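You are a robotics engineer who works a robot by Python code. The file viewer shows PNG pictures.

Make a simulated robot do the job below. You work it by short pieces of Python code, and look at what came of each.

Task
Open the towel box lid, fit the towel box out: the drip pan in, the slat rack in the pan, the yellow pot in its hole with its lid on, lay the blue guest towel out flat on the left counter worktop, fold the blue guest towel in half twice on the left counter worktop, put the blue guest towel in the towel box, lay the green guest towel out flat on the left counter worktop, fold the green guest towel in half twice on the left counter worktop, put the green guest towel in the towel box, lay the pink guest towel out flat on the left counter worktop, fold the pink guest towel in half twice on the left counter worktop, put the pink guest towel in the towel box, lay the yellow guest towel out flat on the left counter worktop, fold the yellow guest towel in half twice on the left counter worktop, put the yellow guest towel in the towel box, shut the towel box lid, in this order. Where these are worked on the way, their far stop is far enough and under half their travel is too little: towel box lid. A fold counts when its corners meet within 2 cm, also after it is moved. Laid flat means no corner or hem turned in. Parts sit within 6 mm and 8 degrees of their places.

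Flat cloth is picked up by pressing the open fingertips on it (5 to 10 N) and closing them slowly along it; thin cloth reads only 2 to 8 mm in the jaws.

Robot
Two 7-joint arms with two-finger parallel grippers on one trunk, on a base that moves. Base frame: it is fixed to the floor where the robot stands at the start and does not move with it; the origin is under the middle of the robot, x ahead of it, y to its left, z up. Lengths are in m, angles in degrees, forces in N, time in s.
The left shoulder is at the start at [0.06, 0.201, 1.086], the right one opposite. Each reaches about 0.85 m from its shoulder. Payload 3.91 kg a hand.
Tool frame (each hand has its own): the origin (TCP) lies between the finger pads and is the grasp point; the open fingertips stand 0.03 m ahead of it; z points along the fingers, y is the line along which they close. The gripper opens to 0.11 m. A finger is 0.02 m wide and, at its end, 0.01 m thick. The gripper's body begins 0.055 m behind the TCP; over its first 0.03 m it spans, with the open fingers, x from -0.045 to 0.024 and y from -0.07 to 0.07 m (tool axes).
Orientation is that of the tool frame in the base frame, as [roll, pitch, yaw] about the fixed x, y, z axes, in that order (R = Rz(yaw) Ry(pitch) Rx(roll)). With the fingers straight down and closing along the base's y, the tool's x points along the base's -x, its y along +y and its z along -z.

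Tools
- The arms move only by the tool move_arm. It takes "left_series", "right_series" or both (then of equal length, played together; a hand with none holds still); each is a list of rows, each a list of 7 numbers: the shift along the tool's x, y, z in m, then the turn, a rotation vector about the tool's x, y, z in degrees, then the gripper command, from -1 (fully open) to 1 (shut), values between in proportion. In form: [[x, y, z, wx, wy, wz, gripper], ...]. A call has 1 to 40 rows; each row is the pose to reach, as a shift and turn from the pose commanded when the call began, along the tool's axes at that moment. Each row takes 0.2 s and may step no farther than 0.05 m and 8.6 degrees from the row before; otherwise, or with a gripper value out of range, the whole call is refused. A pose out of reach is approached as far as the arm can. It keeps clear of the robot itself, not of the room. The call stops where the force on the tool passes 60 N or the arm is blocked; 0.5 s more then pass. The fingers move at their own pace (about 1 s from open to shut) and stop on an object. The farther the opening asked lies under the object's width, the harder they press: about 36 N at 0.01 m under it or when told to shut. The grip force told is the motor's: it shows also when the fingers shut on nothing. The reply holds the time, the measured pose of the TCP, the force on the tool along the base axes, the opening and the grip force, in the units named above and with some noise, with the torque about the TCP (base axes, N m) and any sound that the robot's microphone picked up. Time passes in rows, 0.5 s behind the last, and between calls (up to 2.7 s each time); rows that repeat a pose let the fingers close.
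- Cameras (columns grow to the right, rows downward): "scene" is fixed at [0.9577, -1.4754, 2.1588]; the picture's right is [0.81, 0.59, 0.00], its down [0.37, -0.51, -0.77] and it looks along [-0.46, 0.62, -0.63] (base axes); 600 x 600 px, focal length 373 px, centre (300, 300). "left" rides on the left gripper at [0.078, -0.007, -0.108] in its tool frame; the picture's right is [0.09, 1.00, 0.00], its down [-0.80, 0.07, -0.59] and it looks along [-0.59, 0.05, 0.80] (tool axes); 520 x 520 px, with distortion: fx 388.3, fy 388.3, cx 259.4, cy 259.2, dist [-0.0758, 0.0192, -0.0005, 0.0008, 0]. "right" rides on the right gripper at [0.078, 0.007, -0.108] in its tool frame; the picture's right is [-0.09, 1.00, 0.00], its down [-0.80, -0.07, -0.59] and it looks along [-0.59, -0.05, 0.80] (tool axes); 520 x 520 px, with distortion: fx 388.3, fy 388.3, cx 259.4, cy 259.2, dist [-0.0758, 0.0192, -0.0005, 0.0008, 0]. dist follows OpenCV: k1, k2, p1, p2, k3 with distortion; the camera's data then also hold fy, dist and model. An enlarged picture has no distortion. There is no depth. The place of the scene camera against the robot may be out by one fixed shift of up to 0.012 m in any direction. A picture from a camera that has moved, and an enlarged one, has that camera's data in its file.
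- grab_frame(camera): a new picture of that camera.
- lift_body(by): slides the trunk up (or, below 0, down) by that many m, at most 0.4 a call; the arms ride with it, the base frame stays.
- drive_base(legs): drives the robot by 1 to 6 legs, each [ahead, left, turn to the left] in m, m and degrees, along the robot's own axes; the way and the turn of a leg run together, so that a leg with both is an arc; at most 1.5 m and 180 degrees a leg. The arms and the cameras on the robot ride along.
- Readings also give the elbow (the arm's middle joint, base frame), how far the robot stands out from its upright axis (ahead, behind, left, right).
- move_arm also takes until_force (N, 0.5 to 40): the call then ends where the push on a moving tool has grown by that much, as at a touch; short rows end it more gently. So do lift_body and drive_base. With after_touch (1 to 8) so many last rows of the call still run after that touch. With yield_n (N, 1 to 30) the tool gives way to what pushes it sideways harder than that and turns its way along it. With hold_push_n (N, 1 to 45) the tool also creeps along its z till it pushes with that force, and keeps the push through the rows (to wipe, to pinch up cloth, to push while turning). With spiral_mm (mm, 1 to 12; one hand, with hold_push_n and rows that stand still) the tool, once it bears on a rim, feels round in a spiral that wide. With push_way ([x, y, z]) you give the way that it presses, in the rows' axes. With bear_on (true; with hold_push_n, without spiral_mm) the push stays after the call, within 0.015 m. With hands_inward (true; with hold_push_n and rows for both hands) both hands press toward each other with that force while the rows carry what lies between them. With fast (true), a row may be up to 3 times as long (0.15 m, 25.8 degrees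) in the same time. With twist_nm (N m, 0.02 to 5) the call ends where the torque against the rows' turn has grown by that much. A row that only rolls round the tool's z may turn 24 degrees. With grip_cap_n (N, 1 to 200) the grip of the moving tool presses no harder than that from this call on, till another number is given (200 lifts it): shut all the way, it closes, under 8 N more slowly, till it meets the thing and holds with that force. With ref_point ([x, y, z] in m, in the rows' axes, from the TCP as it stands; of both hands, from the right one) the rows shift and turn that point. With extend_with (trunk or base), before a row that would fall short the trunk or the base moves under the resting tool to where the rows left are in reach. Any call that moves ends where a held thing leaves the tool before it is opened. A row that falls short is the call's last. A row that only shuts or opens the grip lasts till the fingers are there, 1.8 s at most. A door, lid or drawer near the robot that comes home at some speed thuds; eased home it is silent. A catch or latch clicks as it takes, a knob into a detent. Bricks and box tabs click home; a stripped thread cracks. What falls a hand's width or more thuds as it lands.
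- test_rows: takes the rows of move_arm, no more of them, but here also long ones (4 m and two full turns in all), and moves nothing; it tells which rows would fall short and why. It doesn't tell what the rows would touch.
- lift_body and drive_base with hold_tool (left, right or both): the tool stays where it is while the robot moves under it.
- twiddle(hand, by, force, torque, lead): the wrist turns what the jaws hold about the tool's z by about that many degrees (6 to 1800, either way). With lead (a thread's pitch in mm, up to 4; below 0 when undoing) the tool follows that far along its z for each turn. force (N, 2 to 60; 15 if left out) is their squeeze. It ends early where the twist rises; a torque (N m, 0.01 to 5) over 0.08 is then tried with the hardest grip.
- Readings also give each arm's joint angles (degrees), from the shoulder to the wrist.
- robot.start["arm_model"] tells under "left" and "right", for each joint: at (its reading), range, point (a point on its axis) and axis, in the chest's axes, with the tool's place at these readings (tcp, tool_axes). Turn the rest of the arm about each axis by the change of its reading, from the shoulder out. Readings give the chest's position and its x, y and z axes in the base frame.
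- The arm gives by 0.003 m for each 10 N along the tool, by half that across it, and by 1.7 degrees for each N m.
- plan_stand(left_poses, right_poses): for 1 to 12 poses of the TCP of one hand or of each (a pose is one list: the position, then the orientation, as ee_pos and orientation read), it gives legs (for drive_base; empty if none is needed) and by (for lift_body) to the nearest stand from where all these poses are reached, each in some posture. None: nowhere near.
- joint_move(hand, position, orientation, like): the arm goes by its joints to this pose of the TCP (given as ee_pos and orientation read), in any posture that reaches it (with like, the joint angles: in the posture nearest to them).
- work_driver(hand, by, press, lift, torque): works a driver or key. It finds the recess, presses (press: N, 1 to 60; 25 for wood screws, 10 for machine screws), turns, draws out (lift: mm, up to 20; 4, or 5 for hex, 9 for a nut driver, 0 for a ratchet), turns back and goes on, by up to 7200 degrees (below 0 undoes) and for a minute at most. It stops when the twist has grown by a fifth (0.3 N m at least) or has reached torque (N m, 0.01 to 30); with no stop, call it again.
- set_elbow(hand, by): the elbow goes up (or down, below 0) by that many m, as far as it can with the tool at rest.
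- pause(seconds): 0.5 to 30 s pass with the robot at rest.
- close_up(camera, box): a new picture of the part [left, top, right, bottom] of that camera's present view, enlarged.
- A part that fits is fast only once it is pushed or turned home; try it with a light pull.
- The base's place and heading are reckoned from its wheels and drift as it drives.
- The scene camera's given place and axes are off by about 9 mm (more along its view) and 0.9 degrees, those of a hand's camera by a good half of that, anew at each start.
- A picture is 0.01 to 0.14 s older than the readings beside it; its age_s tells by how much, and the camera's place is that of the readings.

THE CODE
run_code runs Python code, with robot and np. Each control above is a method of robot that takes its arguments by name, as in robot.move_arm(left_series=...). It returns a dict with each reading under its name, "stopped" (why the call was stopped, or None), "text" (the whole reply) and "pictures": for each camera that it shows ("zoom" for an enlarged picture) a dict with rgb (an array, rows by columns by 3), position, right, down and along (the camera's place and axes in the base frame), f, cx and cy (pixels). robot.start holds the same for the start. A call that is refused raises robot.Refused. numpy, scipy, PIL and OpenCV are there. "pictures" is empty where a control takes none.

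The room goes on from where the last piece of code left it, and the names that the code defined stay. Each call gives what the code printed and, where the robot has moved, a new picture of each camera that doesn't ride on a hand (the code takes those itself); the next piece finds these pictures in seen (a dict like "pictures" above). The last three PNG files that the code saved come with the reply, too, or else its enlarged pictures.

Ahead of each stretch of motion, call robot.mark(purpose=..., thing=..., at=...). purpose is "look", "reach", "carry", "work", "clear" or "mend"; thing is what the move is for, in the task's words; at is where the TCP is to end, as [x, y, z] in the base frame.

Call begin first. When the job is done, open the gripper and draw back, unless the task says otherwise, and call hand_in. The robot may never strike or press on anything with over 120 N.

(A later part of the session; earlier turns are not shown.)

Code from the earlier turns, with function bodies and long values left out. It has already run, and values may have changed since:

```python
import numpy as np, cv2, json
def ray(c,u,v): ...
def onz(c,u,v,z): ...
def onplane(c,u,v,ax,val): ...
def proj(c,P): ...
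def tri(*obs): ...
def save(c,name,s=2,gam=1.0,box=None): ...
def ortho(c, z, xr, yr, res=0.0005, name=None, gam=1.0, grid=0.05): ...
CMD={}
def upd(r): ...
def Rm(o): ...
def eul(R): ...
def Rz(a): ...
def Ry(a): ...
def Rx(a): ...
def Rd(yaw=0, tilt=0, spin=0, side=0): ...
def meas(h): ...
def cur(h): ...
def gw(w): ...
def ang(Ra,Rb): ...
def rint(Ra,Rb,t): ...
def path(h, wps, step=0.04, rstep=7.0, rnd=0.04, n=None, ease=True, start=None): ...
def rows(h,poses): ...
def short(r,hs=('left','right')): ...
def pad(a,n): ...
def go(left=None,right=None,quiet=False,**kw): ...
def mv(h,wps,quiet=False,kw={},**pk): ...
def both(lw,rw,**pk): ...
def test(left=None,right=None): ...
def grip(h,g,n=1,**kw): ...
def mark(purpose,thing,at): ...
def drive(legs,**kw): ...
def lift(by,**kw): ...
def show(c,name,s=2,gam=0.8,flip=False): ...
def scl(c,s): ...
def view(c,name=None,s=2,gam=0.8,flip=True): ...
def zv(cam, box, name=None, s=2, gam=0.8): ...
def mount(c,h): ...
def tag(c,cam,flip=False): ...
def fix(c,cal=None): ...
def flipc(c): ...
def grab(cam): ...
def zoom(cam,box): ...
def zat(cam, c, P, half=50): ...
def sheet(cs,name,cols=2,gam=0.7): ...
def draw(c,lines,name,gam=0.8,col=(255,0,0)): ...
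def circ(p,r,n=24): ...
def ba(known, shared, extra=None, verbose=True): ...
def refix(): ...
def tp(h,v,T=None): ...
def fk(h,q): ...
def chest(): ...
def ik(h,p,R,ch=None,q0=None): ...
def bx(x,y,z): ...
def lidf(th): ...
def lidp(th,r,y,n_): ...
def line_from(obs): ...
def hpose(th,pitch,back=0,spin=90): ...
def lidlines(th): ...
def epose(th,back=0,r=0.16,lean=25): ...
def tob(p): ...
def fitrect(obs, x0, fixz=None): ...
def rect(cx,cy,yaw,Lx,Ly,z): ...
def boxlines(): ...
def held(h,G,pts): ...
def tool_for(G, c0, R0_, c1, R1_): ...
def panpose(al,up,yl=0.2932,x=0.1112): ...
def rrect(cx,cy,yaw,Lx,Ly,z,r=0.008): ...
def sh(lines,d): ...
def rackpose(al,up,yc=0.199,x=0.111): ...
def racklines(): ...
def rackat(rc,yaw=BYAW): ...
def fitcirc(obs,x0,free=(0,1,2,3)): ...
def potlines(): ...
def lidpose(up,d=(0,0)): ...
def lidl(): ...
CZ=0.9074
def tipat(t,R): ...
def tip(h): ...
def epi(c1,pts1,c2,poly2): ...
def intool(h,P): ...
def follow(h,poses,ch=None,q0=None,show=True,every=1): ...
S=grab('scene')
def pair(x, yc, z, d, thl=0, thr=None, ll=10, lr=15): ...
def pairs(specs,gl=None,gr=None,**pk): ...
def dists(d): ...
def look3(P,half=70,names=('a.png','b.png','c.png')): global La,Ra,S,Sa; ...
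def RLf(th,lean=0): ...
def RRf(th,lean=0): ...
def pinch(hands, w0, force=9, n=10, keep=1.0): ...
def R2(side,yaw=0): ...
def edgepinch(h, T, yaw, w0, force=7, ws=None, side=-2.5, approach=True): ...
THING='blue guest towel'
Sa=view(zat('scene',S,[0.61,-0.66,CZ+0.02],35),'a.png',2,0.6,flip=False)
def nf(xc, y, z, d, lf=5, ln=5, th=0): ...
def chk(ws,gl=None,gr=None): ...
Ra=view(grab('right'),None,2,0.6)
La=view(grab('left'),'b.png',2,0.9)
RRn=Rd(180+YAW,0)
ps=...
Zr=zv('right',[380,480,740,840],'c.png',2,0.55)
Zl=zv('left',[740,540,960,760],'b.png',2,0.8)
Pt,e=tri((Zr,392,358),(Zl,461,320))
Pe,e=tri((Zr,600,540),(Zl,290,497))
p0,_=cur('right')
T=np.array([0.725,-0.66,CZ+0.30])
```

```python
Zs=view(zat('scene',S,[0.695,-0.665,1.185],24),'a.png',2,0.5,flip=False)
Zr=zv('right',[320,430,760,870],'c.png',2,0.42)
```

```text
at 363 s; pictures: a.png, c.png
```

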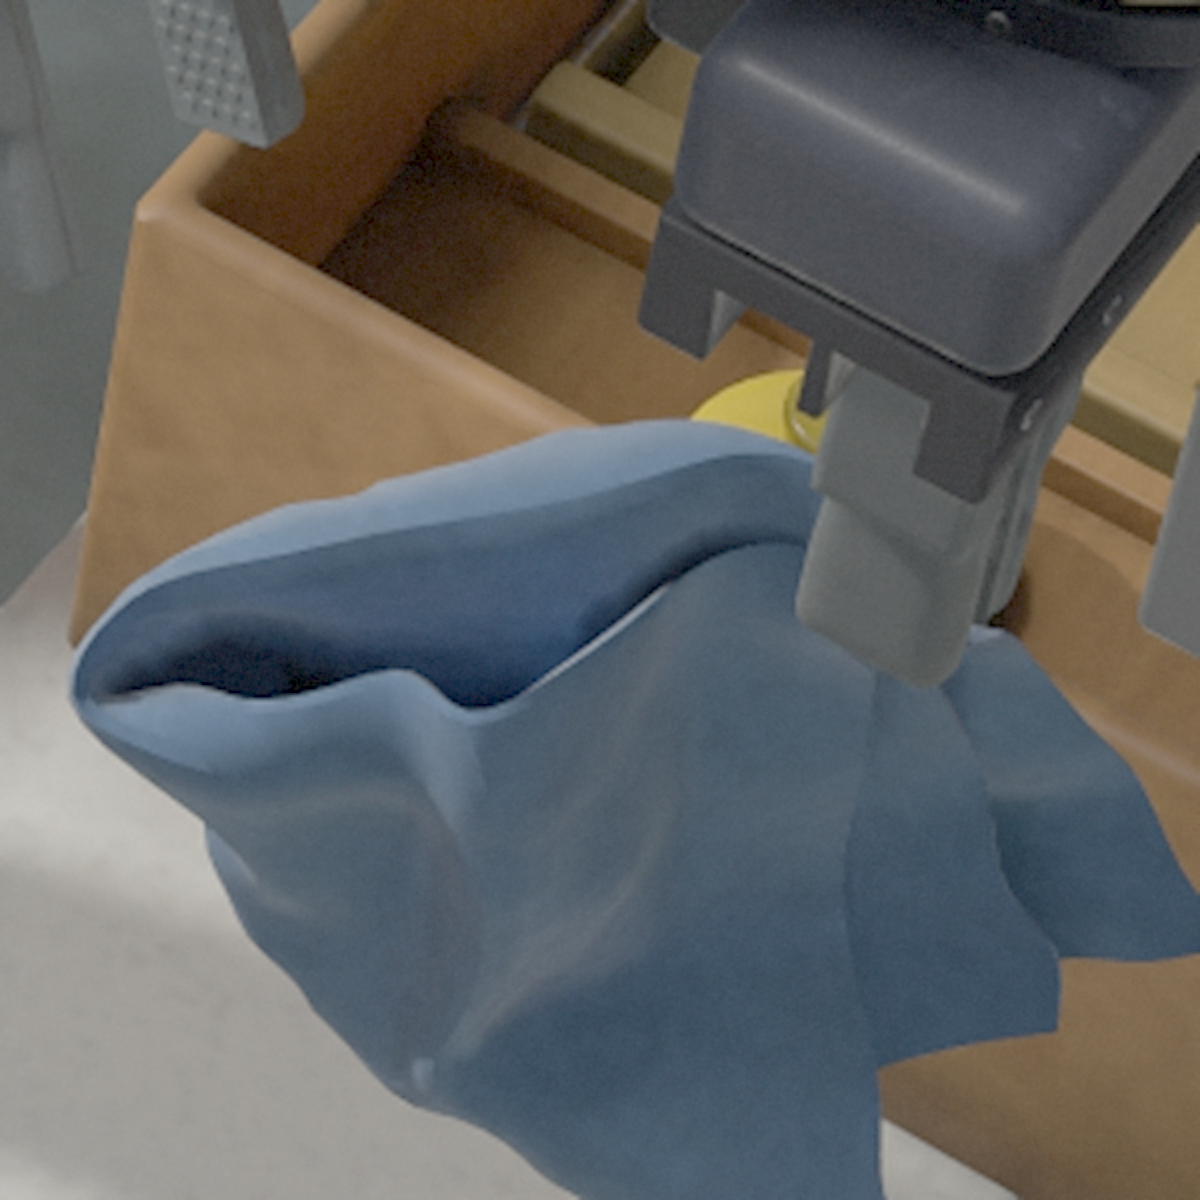

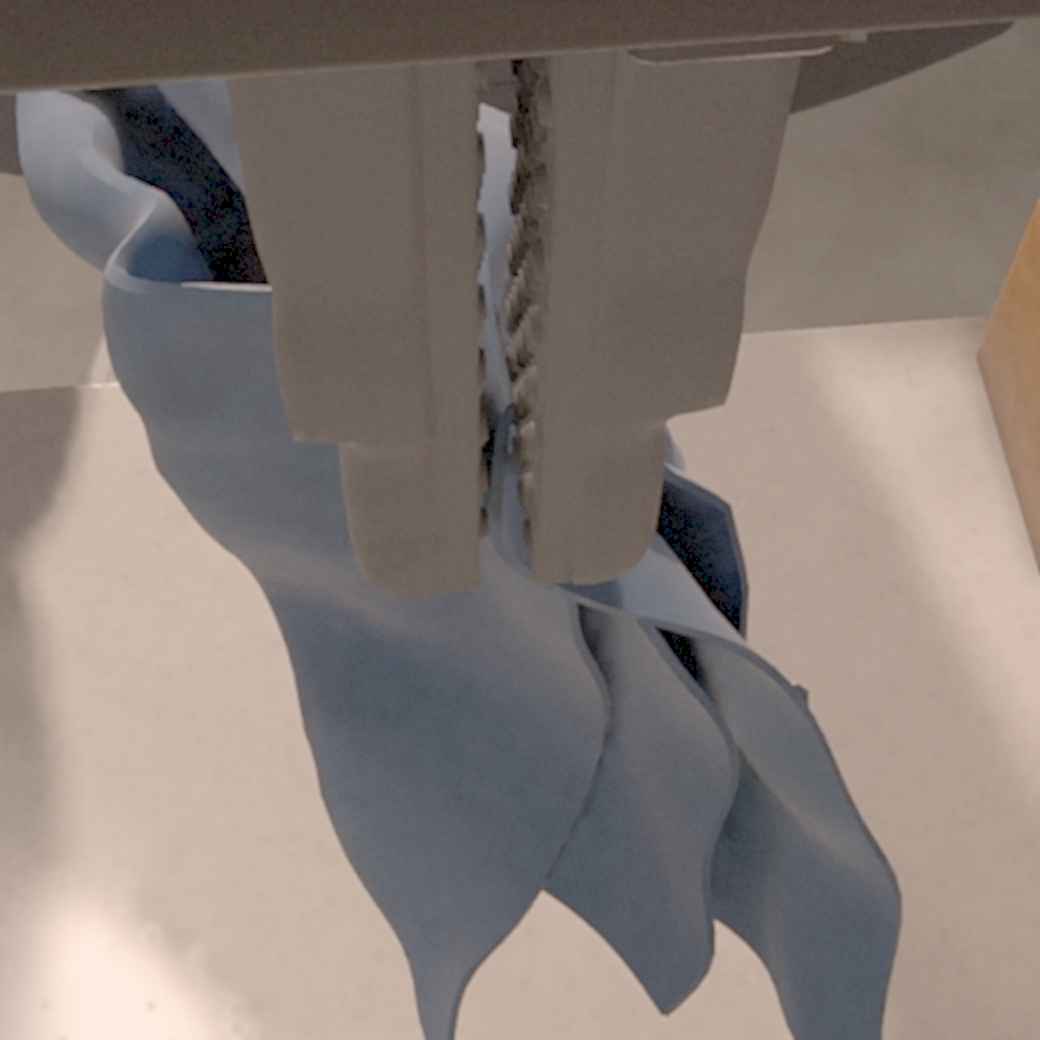

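```python
T=np.array([0.74,-0.675,CZ+0.29])
Rr=Rd(5,0)
ps=path('right',[(tipat([0.72,-0.675,CZ+0.295],Rd(92,0)),Rd(92,0),1.0),(tipat(T,Rr),Rr,1.0)],rstep=8.2)
RLg=Rd(-10,55); pl=path('left',[(tipat([0.575,-0.57,CZ+0.175],Rd(-12,40)),Rd(-12,40)),(tipat([0.625,-0.635,CZ+0.19],RLg),RLg,gw(0.036))],n=len(ps))
test(left=pl,right=ps)
mark('mend',THING,pl[-1][0])
r=go(left=pl,right=ps)
look3([0.72,-0.66,CZ+0.22],45)
```

```text
every row is in reach
t=367.8 stop=None
 l p=[0.6007, -0.631, 1.1117] o=[-179.8, 55.0, 169.8] F=[-0.1, 0.3, -0.2] M=[-0.02, -0.01, -0.03] w=0.0374 gf=0.1 q=[-57.6, 10.7, -2.7, 133.3, -88.3, 45.0, 109.5]
 r p=[0.7409, -0.6757, 1.2259] o=[179.8, -0.2, -175.3] F=[0.4, 0.2, -0.1] M=[-0.04, 0.06, 0.01] w=0.0032 gf=9.6 q=[-46.8, 43.4, -34.9, 48.3, 4.5, 100.7, 12.4]
  >> left joints allow a turn about the tool's z of: [280.0, -60.0] | right joints allow a turn about the tool's z of: [180.0, -200.0]
at 369 s; pictures: scene, a.png, b.png, c.png
```

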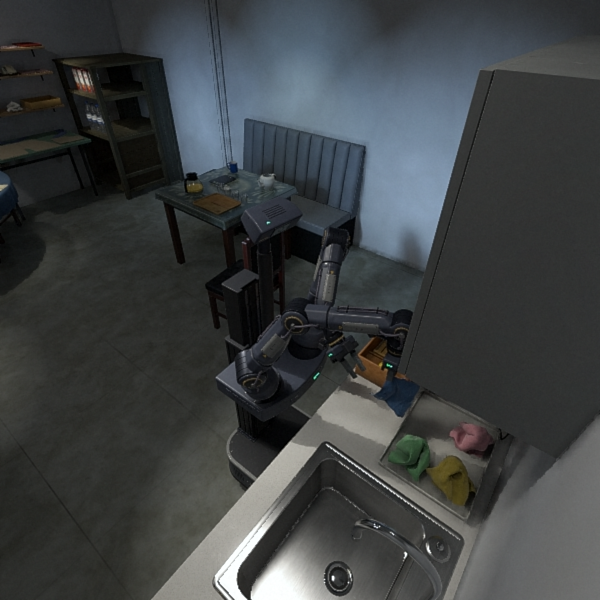

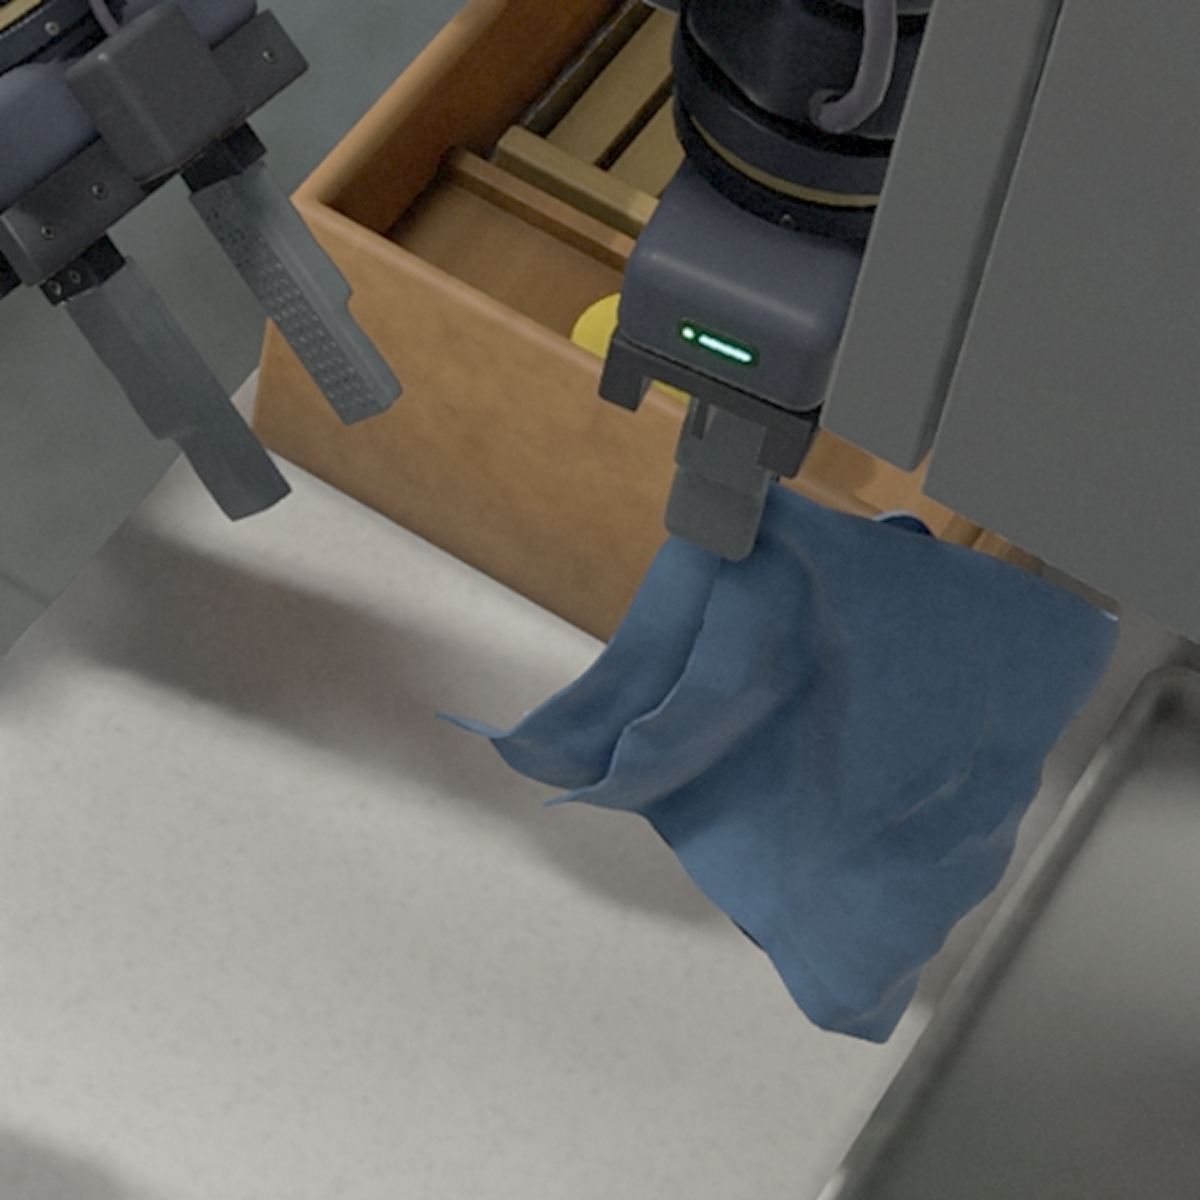

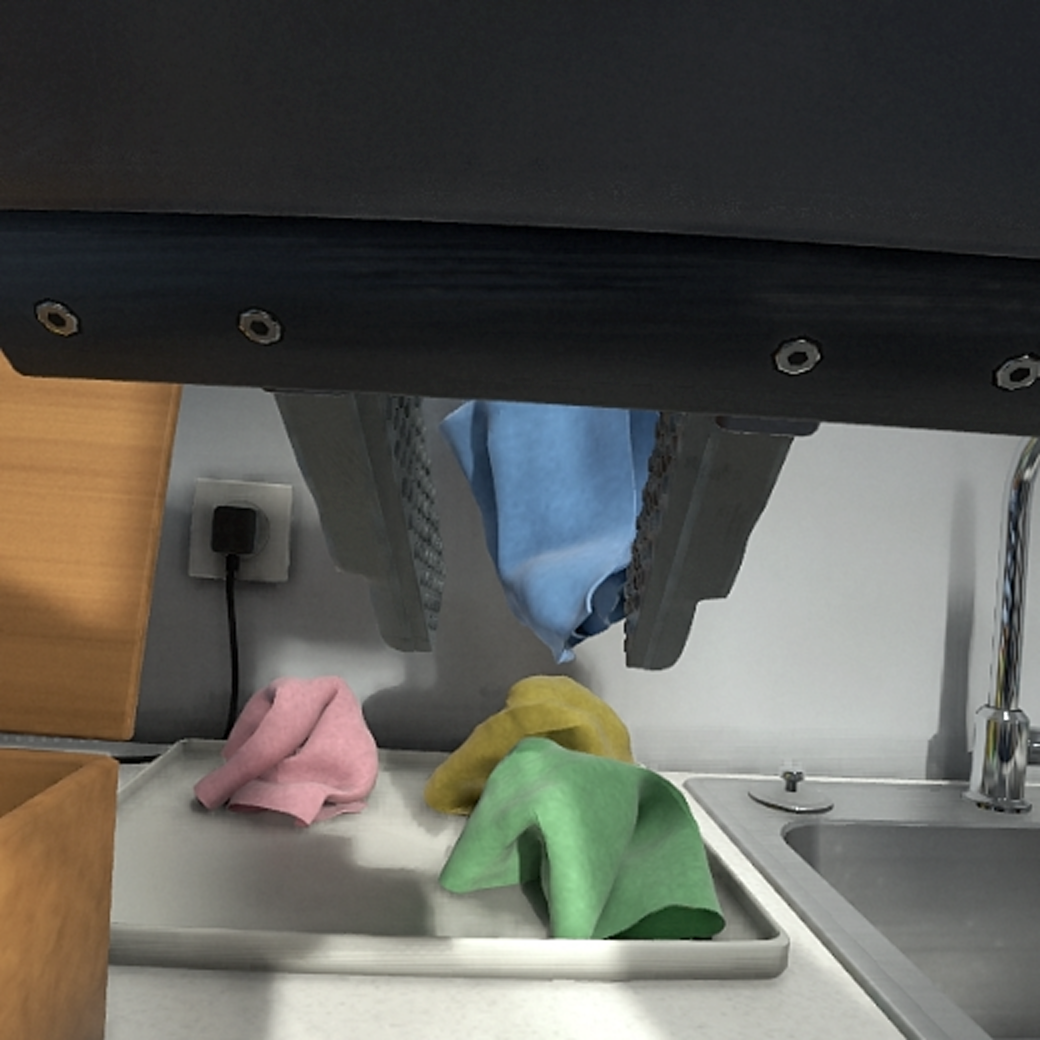

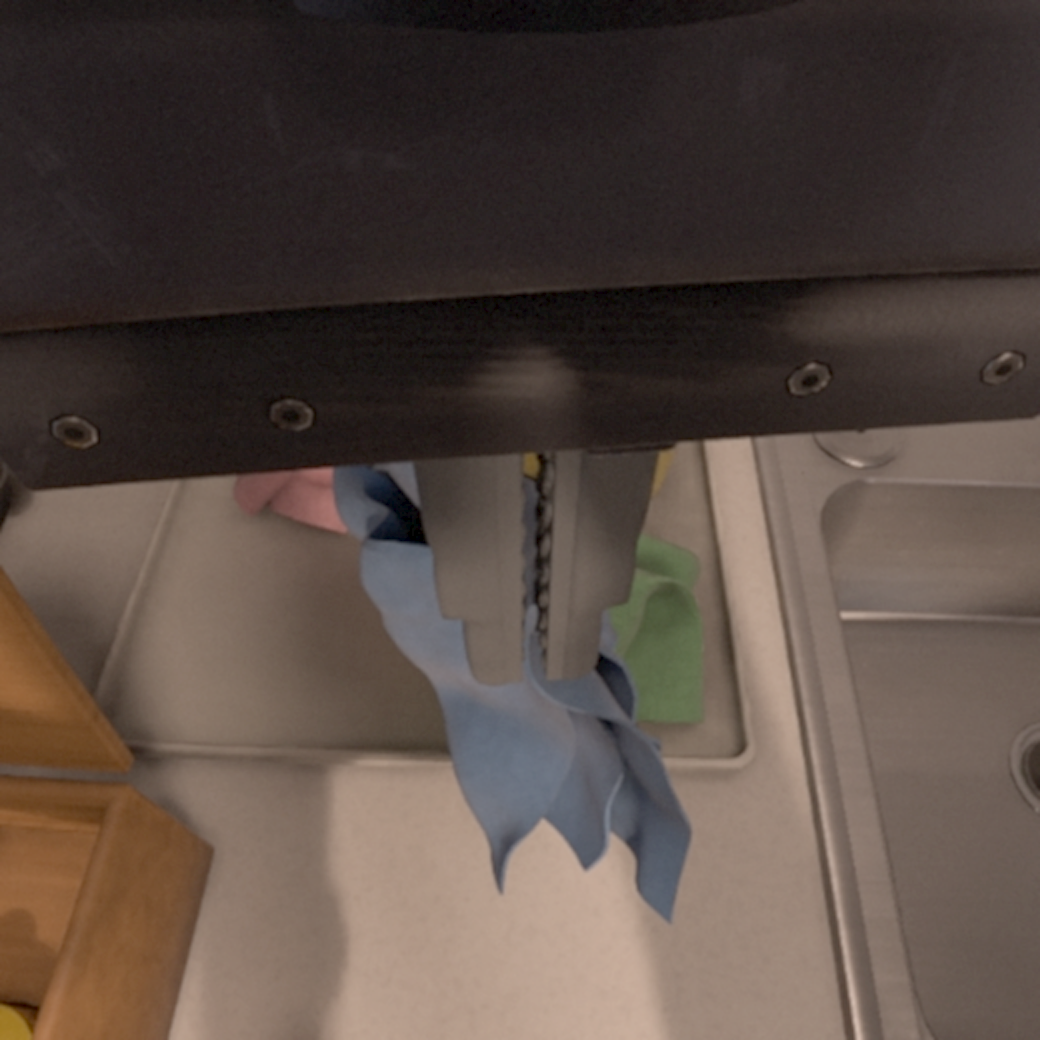

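```python
Zl=zv('left',[440,480,680,720],'b.png',2,0.8)
Zr=zv('right',[420,660,720,960],'c.png',2,0.55)
print('D',tri((Ra,500,892),(La,562,660)))
print('B',tri((Ra,670,921),(Sa,438,716)))
```

```text
D (array([ 0.7148, -0.6637,  1.0712]), [0.0028, 0.0028])
B (array([ 0.6994, -0.7117,  1.1185]), [0.0018, 0.0018])
at 371 s; pictures: b.png, c.png
```

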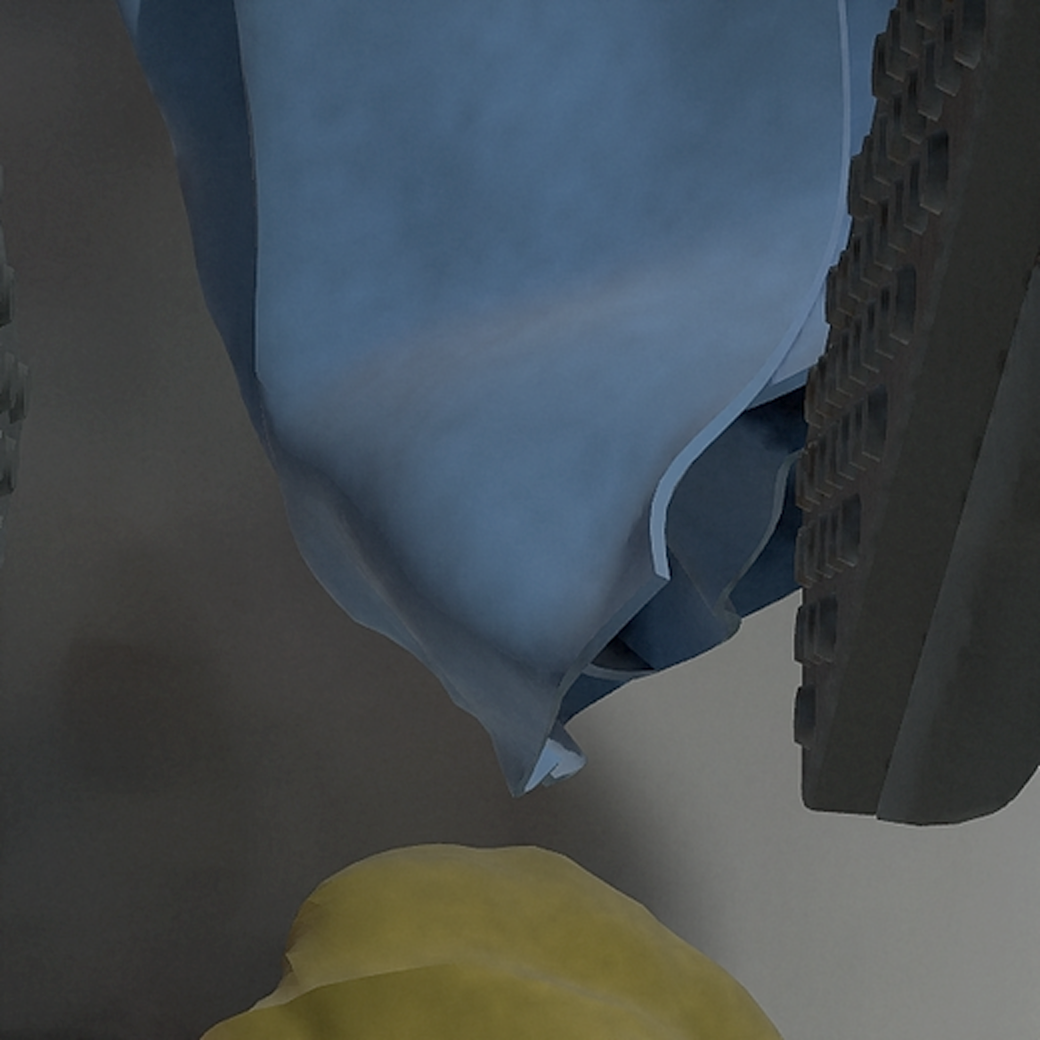

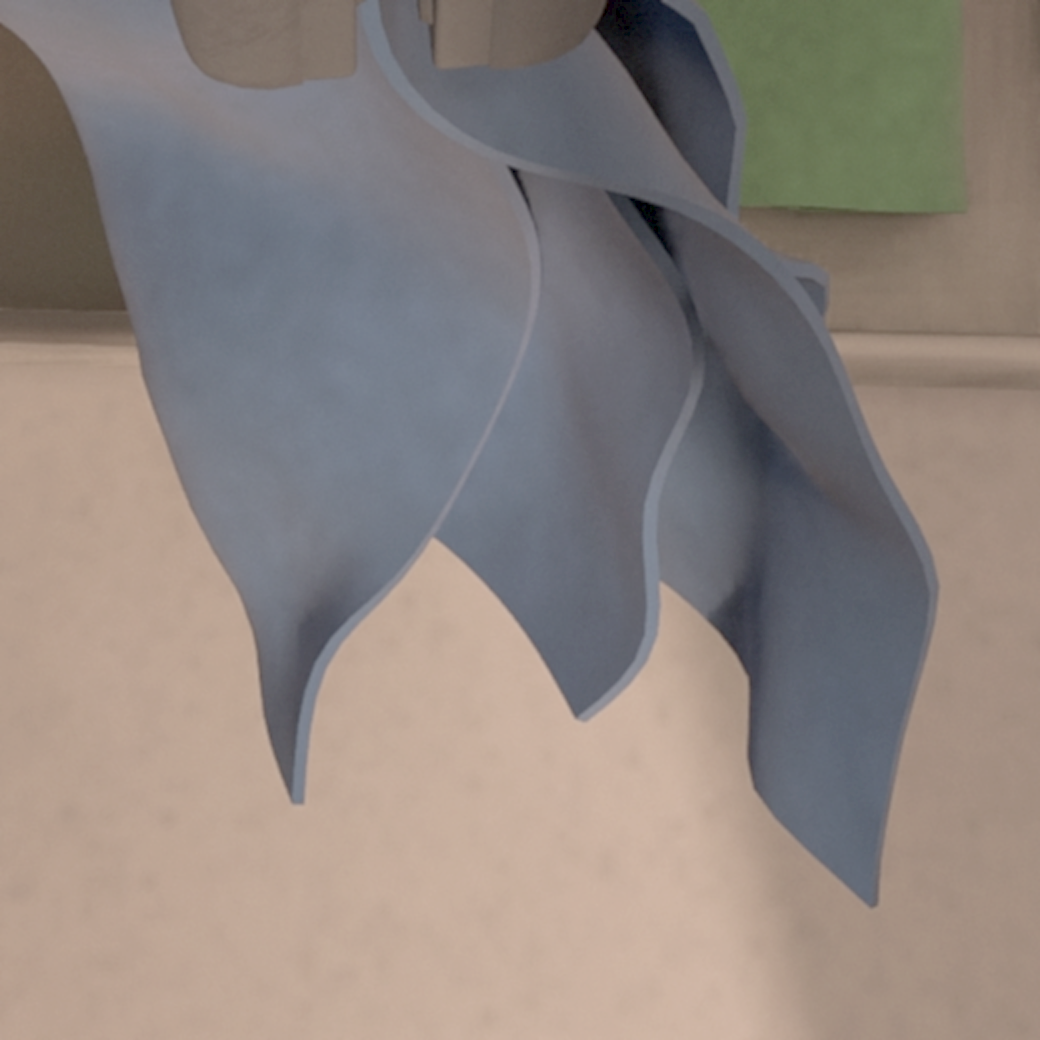

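```python
print(tri((Zl,662,576),(Zr,298,802)))
E=epi(Zr,[(318,668),(400,575),(470,460),(530,330),(530,220)],Zl,[(662,576),(657,500),(690,450),(750,395),(810,310),(840,210),(845,100),(840,0)])
print(tri((Zl,517,796),(Zr,142,370)))
H=epi(Zr,[(262,700),(240,590),(185,480)],Zl,[(662,576),(600,640),(565,690),(548,740),(517,796)])
```

```text
(array([ 0.7106, -0.6685,  1.088 ]), [0.0002, 0.0002])
(318, 668) [657. 500.] [ 0.7207 -0.6702  1.0928] [0.0, 0.0]
(400, 575) [736. 408.] [ 0.7268 -0.6775  1.1001] [0.0, 0.0]
(470, 460) [791. 336.] [ 0.7351 -0.6839  1.106 ] [0.0, 0.0]
(530, 330) [833. 234.] [ 0.7437 -0.6892  1.1147] [0.0, 0.0]
(530, 220) [796. 331.] [ 0.7572 -0.6903  1.1061] [0.0, 0.0]
(array([ 0.7547, -0.6592,  1.0655]), [0.0085, 0.0085])
(262, 700) [572. 680.] [ 0.7212 -0.6647  1.0785] [0.0, 0.0]
(240, 590) [517. 796.] [ 0.7337 -0.6627  1.0674] [0.0008, 0.0008]
(185, 480) [520. 790.] [ 0.7437 -0.6608  1.0669] [0.0049, 0.0049]
at 371 s; pictures: none, as the robot has not moved
```

```python
def frame(z,y):
    z=np.array(z,float); z/=np.linalg.norm(z); y=np.array(y,float); y=y-(y@z)*z; y/=np.linalg.norm(y); return np.stack([np.cross(y,z),y,z],1)
Dp=np.array([0.7106,-0.6685,1.088]); Rg=frame([0.78,0.06,-0.62],[0.15,0.92,0.36])
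print(Rg[:,0])
Tg=np.array([0.7315,-0.6685,1.081])
ps=path('left',[(tipat(Tg-[0.045,-0.001,-0.015],Rg),Rg,gw(0.019)),(tipat(Tg,Rg),Rg,gw(0.019))],step=0.025,rnd=0.015)
test(left=ps)
mark('mend',THING,ps[-1][0])
r=go(left=ps)
Zl=zv('left',[380,480,700,800],'b.png',2,0.7)
Zr=zv('right',[380,640,720,980],'c.png',2,0.55)
```

```text
[-0.5943  0.3752 -0.7113]
every row is in reach
t=372.9 stop=None
 l p=[0.7071, -0.6714, 1.097] o=[152.1, 45.4, 147.6] F=[-0.4, 0.2, -0.3] M=[-0.01, -0.06, -0.01] w=0.0191 gf=0.2 q=[-51.3, 31.4, -5.3, 109.2, -80.3, 48.8, 81.5]
  >> left joints allow a turn about the tool's z of: [250.0, -90.0]
at 373 s; pictures: scene, b.png, c.png
```

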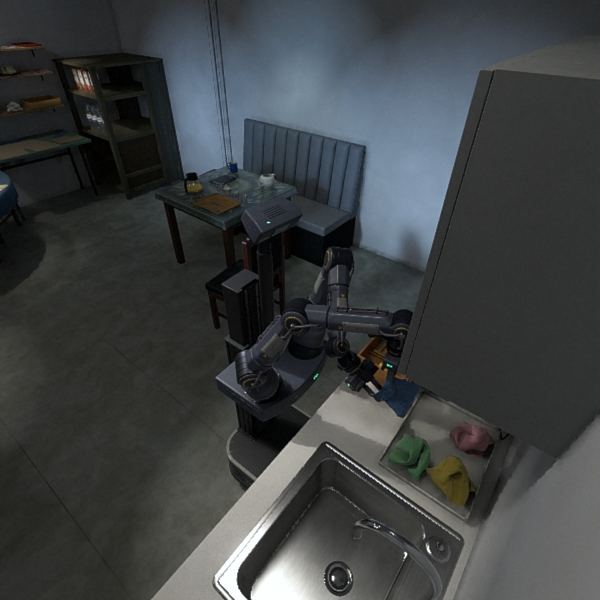

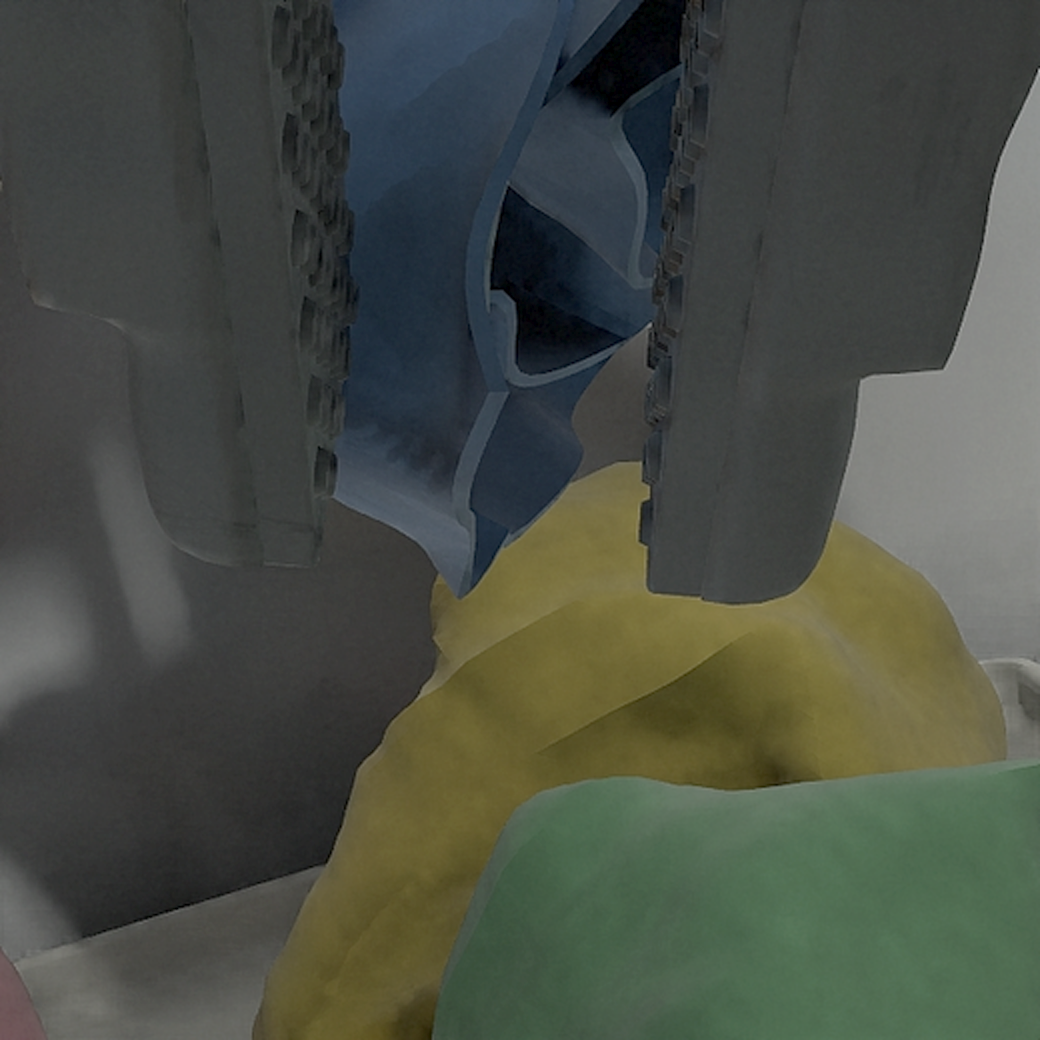

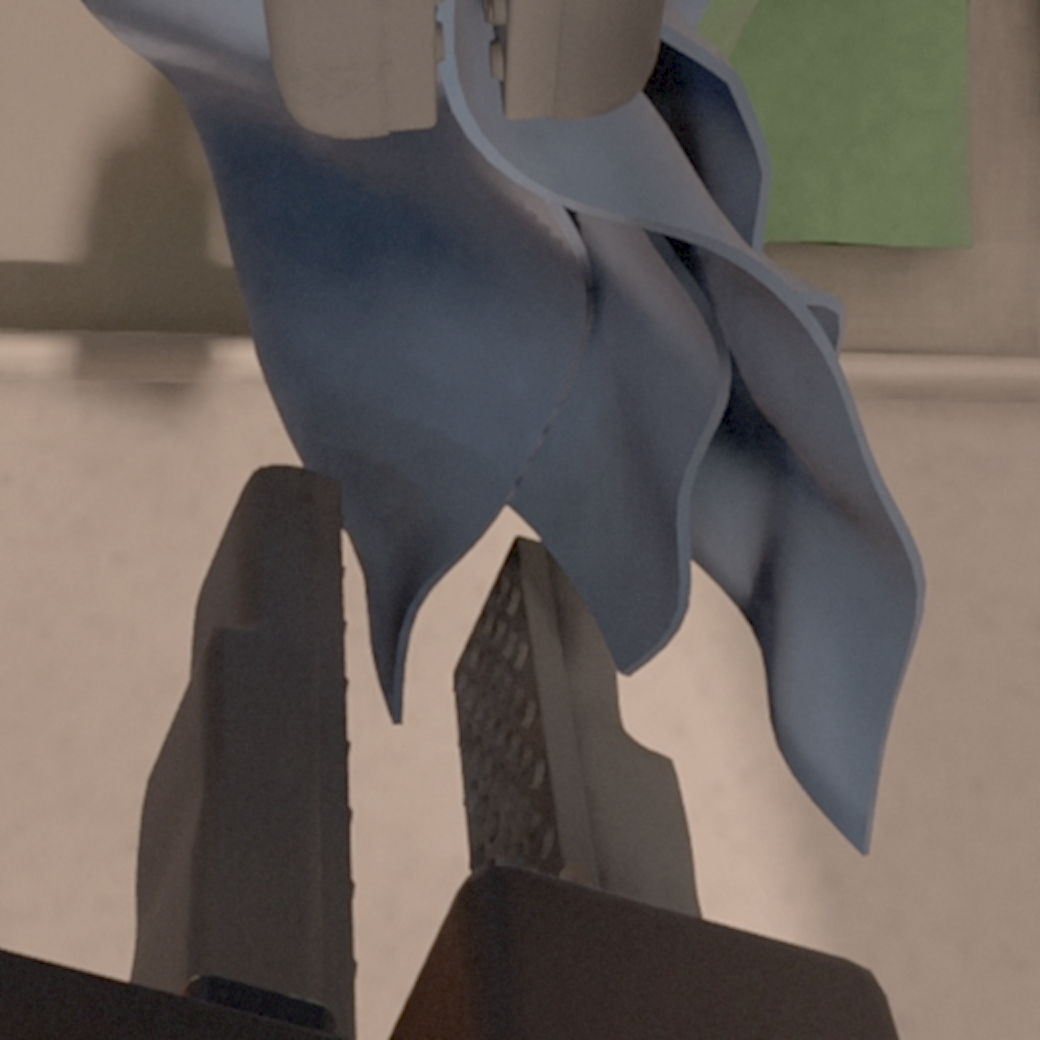

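```python
p0,_=cur('left')
mark('mend',THING,p0)
r=go(left=[(p0+Rg[:,2]*0.002,Rg,1.0)]*3)
p0,_=cur('left')
r=go(left=[(p0+np.array([-0.2,0.2,-1])*s,Rg,1.0) for s in (0.008,0.016,0.024,0.032,0.04)],until_force=2.5)
look3([0.73,-0.66,CZ+0.22],40)
```

```text
t=373.9 stop=None
 l p=[0.7088, -0.6717, 1.0962] o=[152.2, 45.4, 147.6] F=[-0.2, 0.3, -0.3] M=[-0.02, -0.04, -0.05] w=0.0018 gf=36.3 q=[-51.1, 31.6, -5.3, 109.0, -80.4, 48.6, 81.4]
  >> left joints allow a turn about the tool's z of: [250.0, -90.0]
t=375.7 stop=stopped in row 4 (left hand): the force on the tool changed by as much as was asked; the commanded pose now lies on the row's line, as far along as the tool got
 l p=[0.7051, -0.6672, 1.0761] o=[152.1, 45.5, 147.6] F=[0.1, 0.0, 1.4] M=[0.0, -0.12, 0.0] w=0.0018 gf=36.4 q=[-51.2, 33.0, -6.3, 111.7, -84.2, 47.1, 86.9]
  >> left joints allow a turn about the tool's z of: [260.0, -80.0] | stopped in row 4 (left hand): the force on the tool changed by as much as was asked; the commanded pose now lies on the row's line, as far along as the tool got
at 376 s; pictures: scene, a.png, b.png, c.png
```

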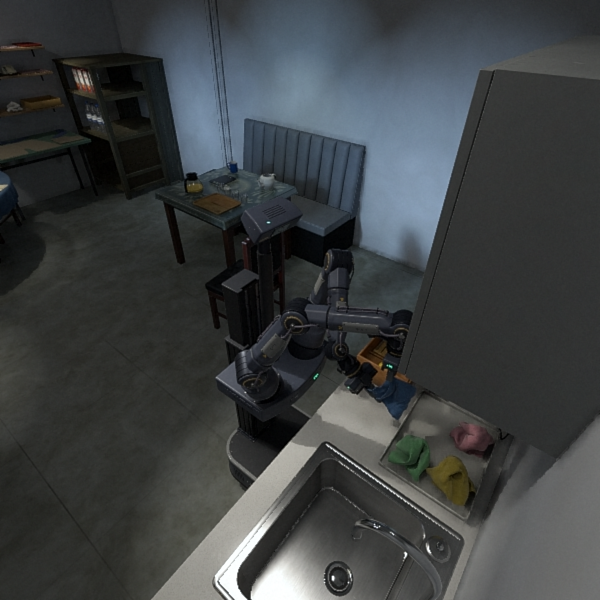

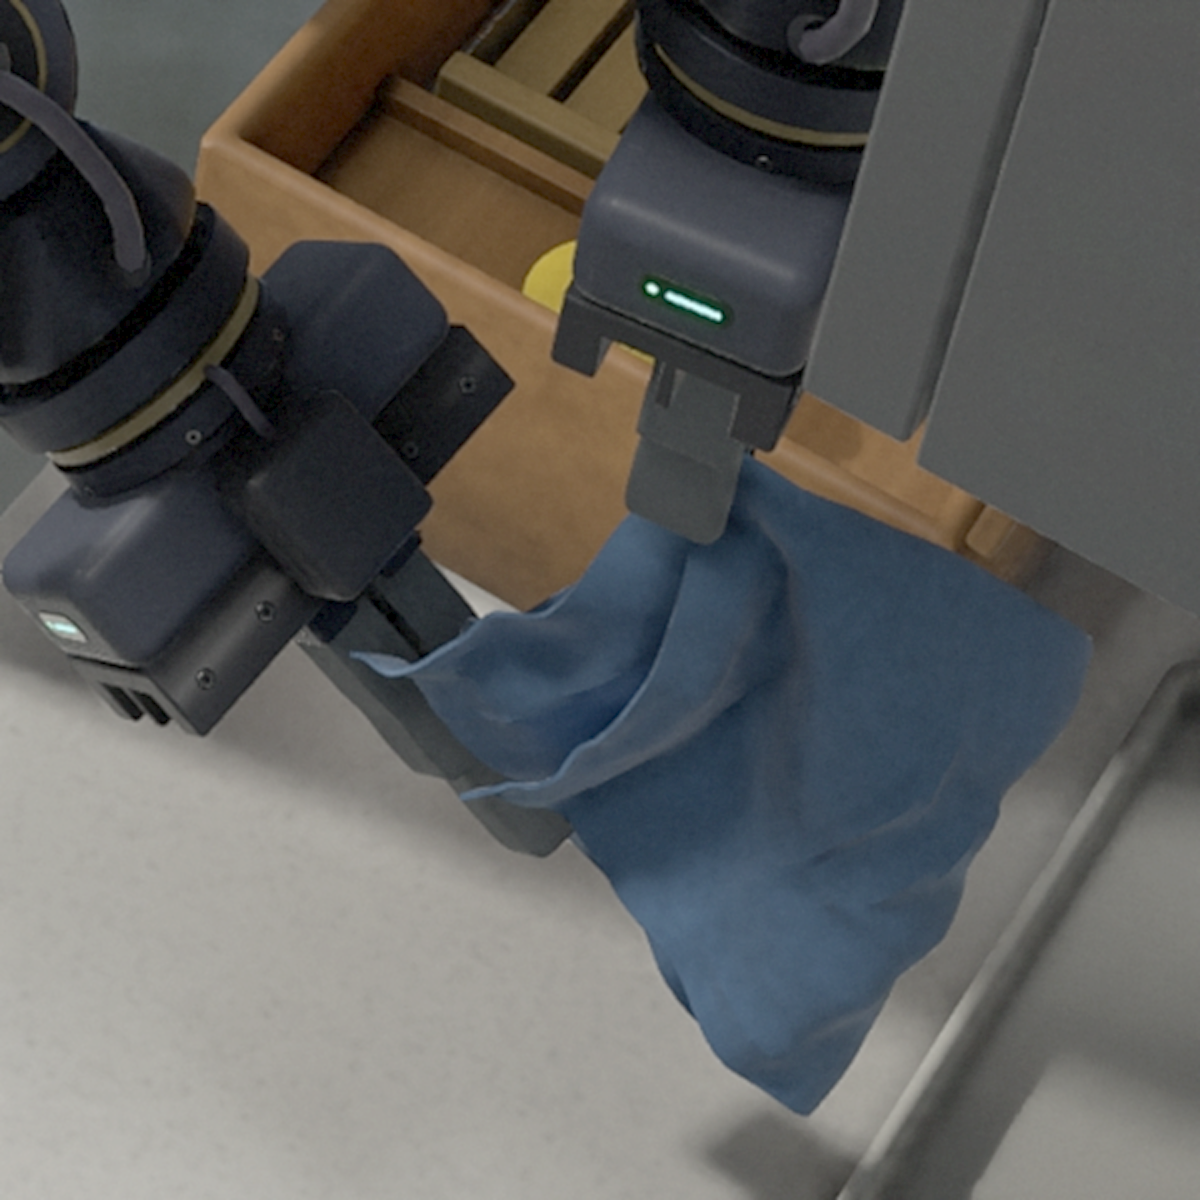

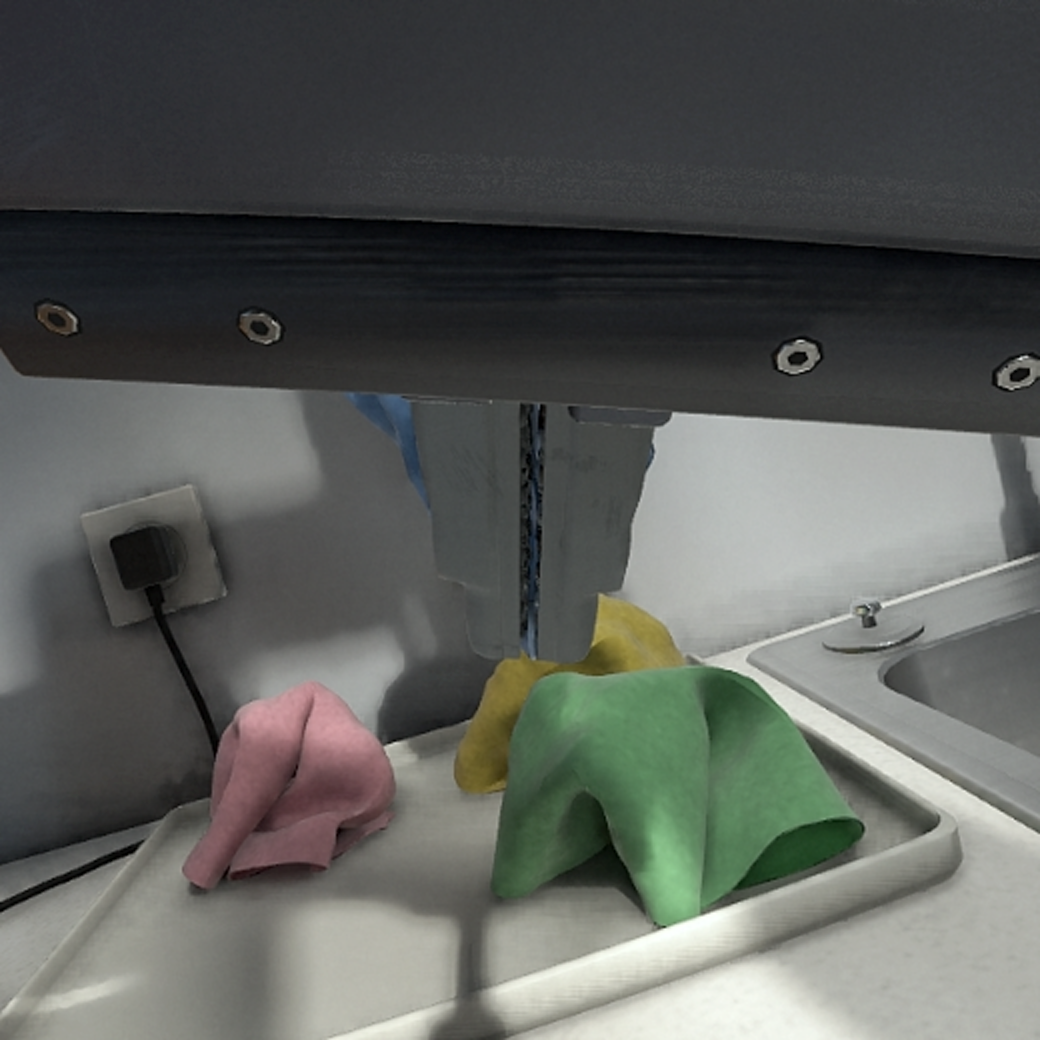

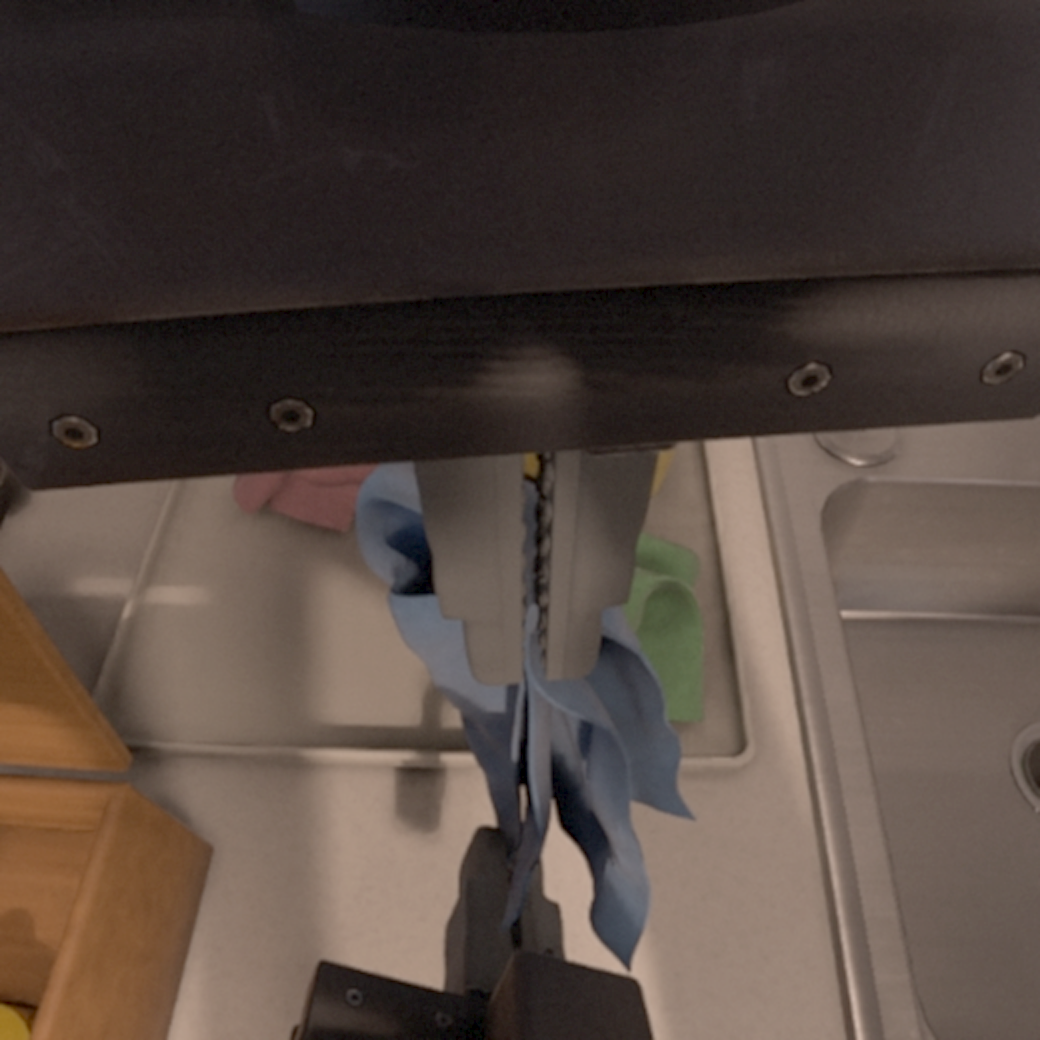

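```python
CMD.pop('left',None)
pl0,_=meas('left'); pr0,Rr=cur('right'); s=np.array([-0.06,0.005,0.04])
pl=path('left',[(pl0+s+[0,0,0.012],Rg,1.0)],n=4); pr=path('right',[(pr0+s,Rr,1.0)],n=4)
pr+=[(pr0+s,Rr,gw(0.03))]*2+path('right',[(pr0+s+[-0.01,-0.02,0.015],Rr,gw(0.03)),(tipat([0.65,-0.79,1.23],Rd(40,10)),Rd(40,10),gw(0.035))],start=(pr0+s,Rr,gw(0.03)),rstep=8)
pl=pad(pl,len(pr))
RLh=RLf(0,10); TLh=np.array([0.675,-0.60,1.255]); RRw=Rd(90,55); TRw=np.array([0.66,-0.79,1.04])
pl2=path('left',[(tipat([0.67,-0.63,1.17],Rd(-40,30)),Rd(-40,30),1.0),(tipat(TLh,RLh),RLh,1.0)],start=pl[-1],rstep=7.5)
pr2=path('right',[(tipat(TRw,RRw),RRw,gw(0.035))],start=pr[-1],n=len(pl2))
test(left=pl+pl2,right=pr+pr2)
mark('mend',THING,tipat(TLh,RLh))
r=go(left=pl+pl2,right=pr+pr2)
look3([0.675,-0.62,1.09],62)
```

```text
every row is in reach
t=382.7 stop=None
 l p=[0.6758, -0.5954, 1.2847] o=[180.0, 9.8, 87.9] F=[-0.5, -0.1, -0.3] M=[0.01, -0.08, 0.06] w=0.0018 gf=35.8 q=[-25.9, 25.0, 11.5, 59.4, -13.3, 101.8, -55.7]
 r p=[0.6599, -0.8152, 1.0553] o=[179.2, 55.2, -90.7] F=[0.2, 0.2, -0.9] M=[0.06, 0.02, 0.04] w=0.0342 gf=0.0 q=[-9.5, 26.6, -31.0, 101.7, 46.5, 77.8, -131.5]
  >> left joints allow a turn about the tool's z of: [120.0, -240.0] | right joints allow a turn about the tool's z of: [320.0, -40.0]
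at 384 s; pictures: scene, a.png, b.png, c.png
```

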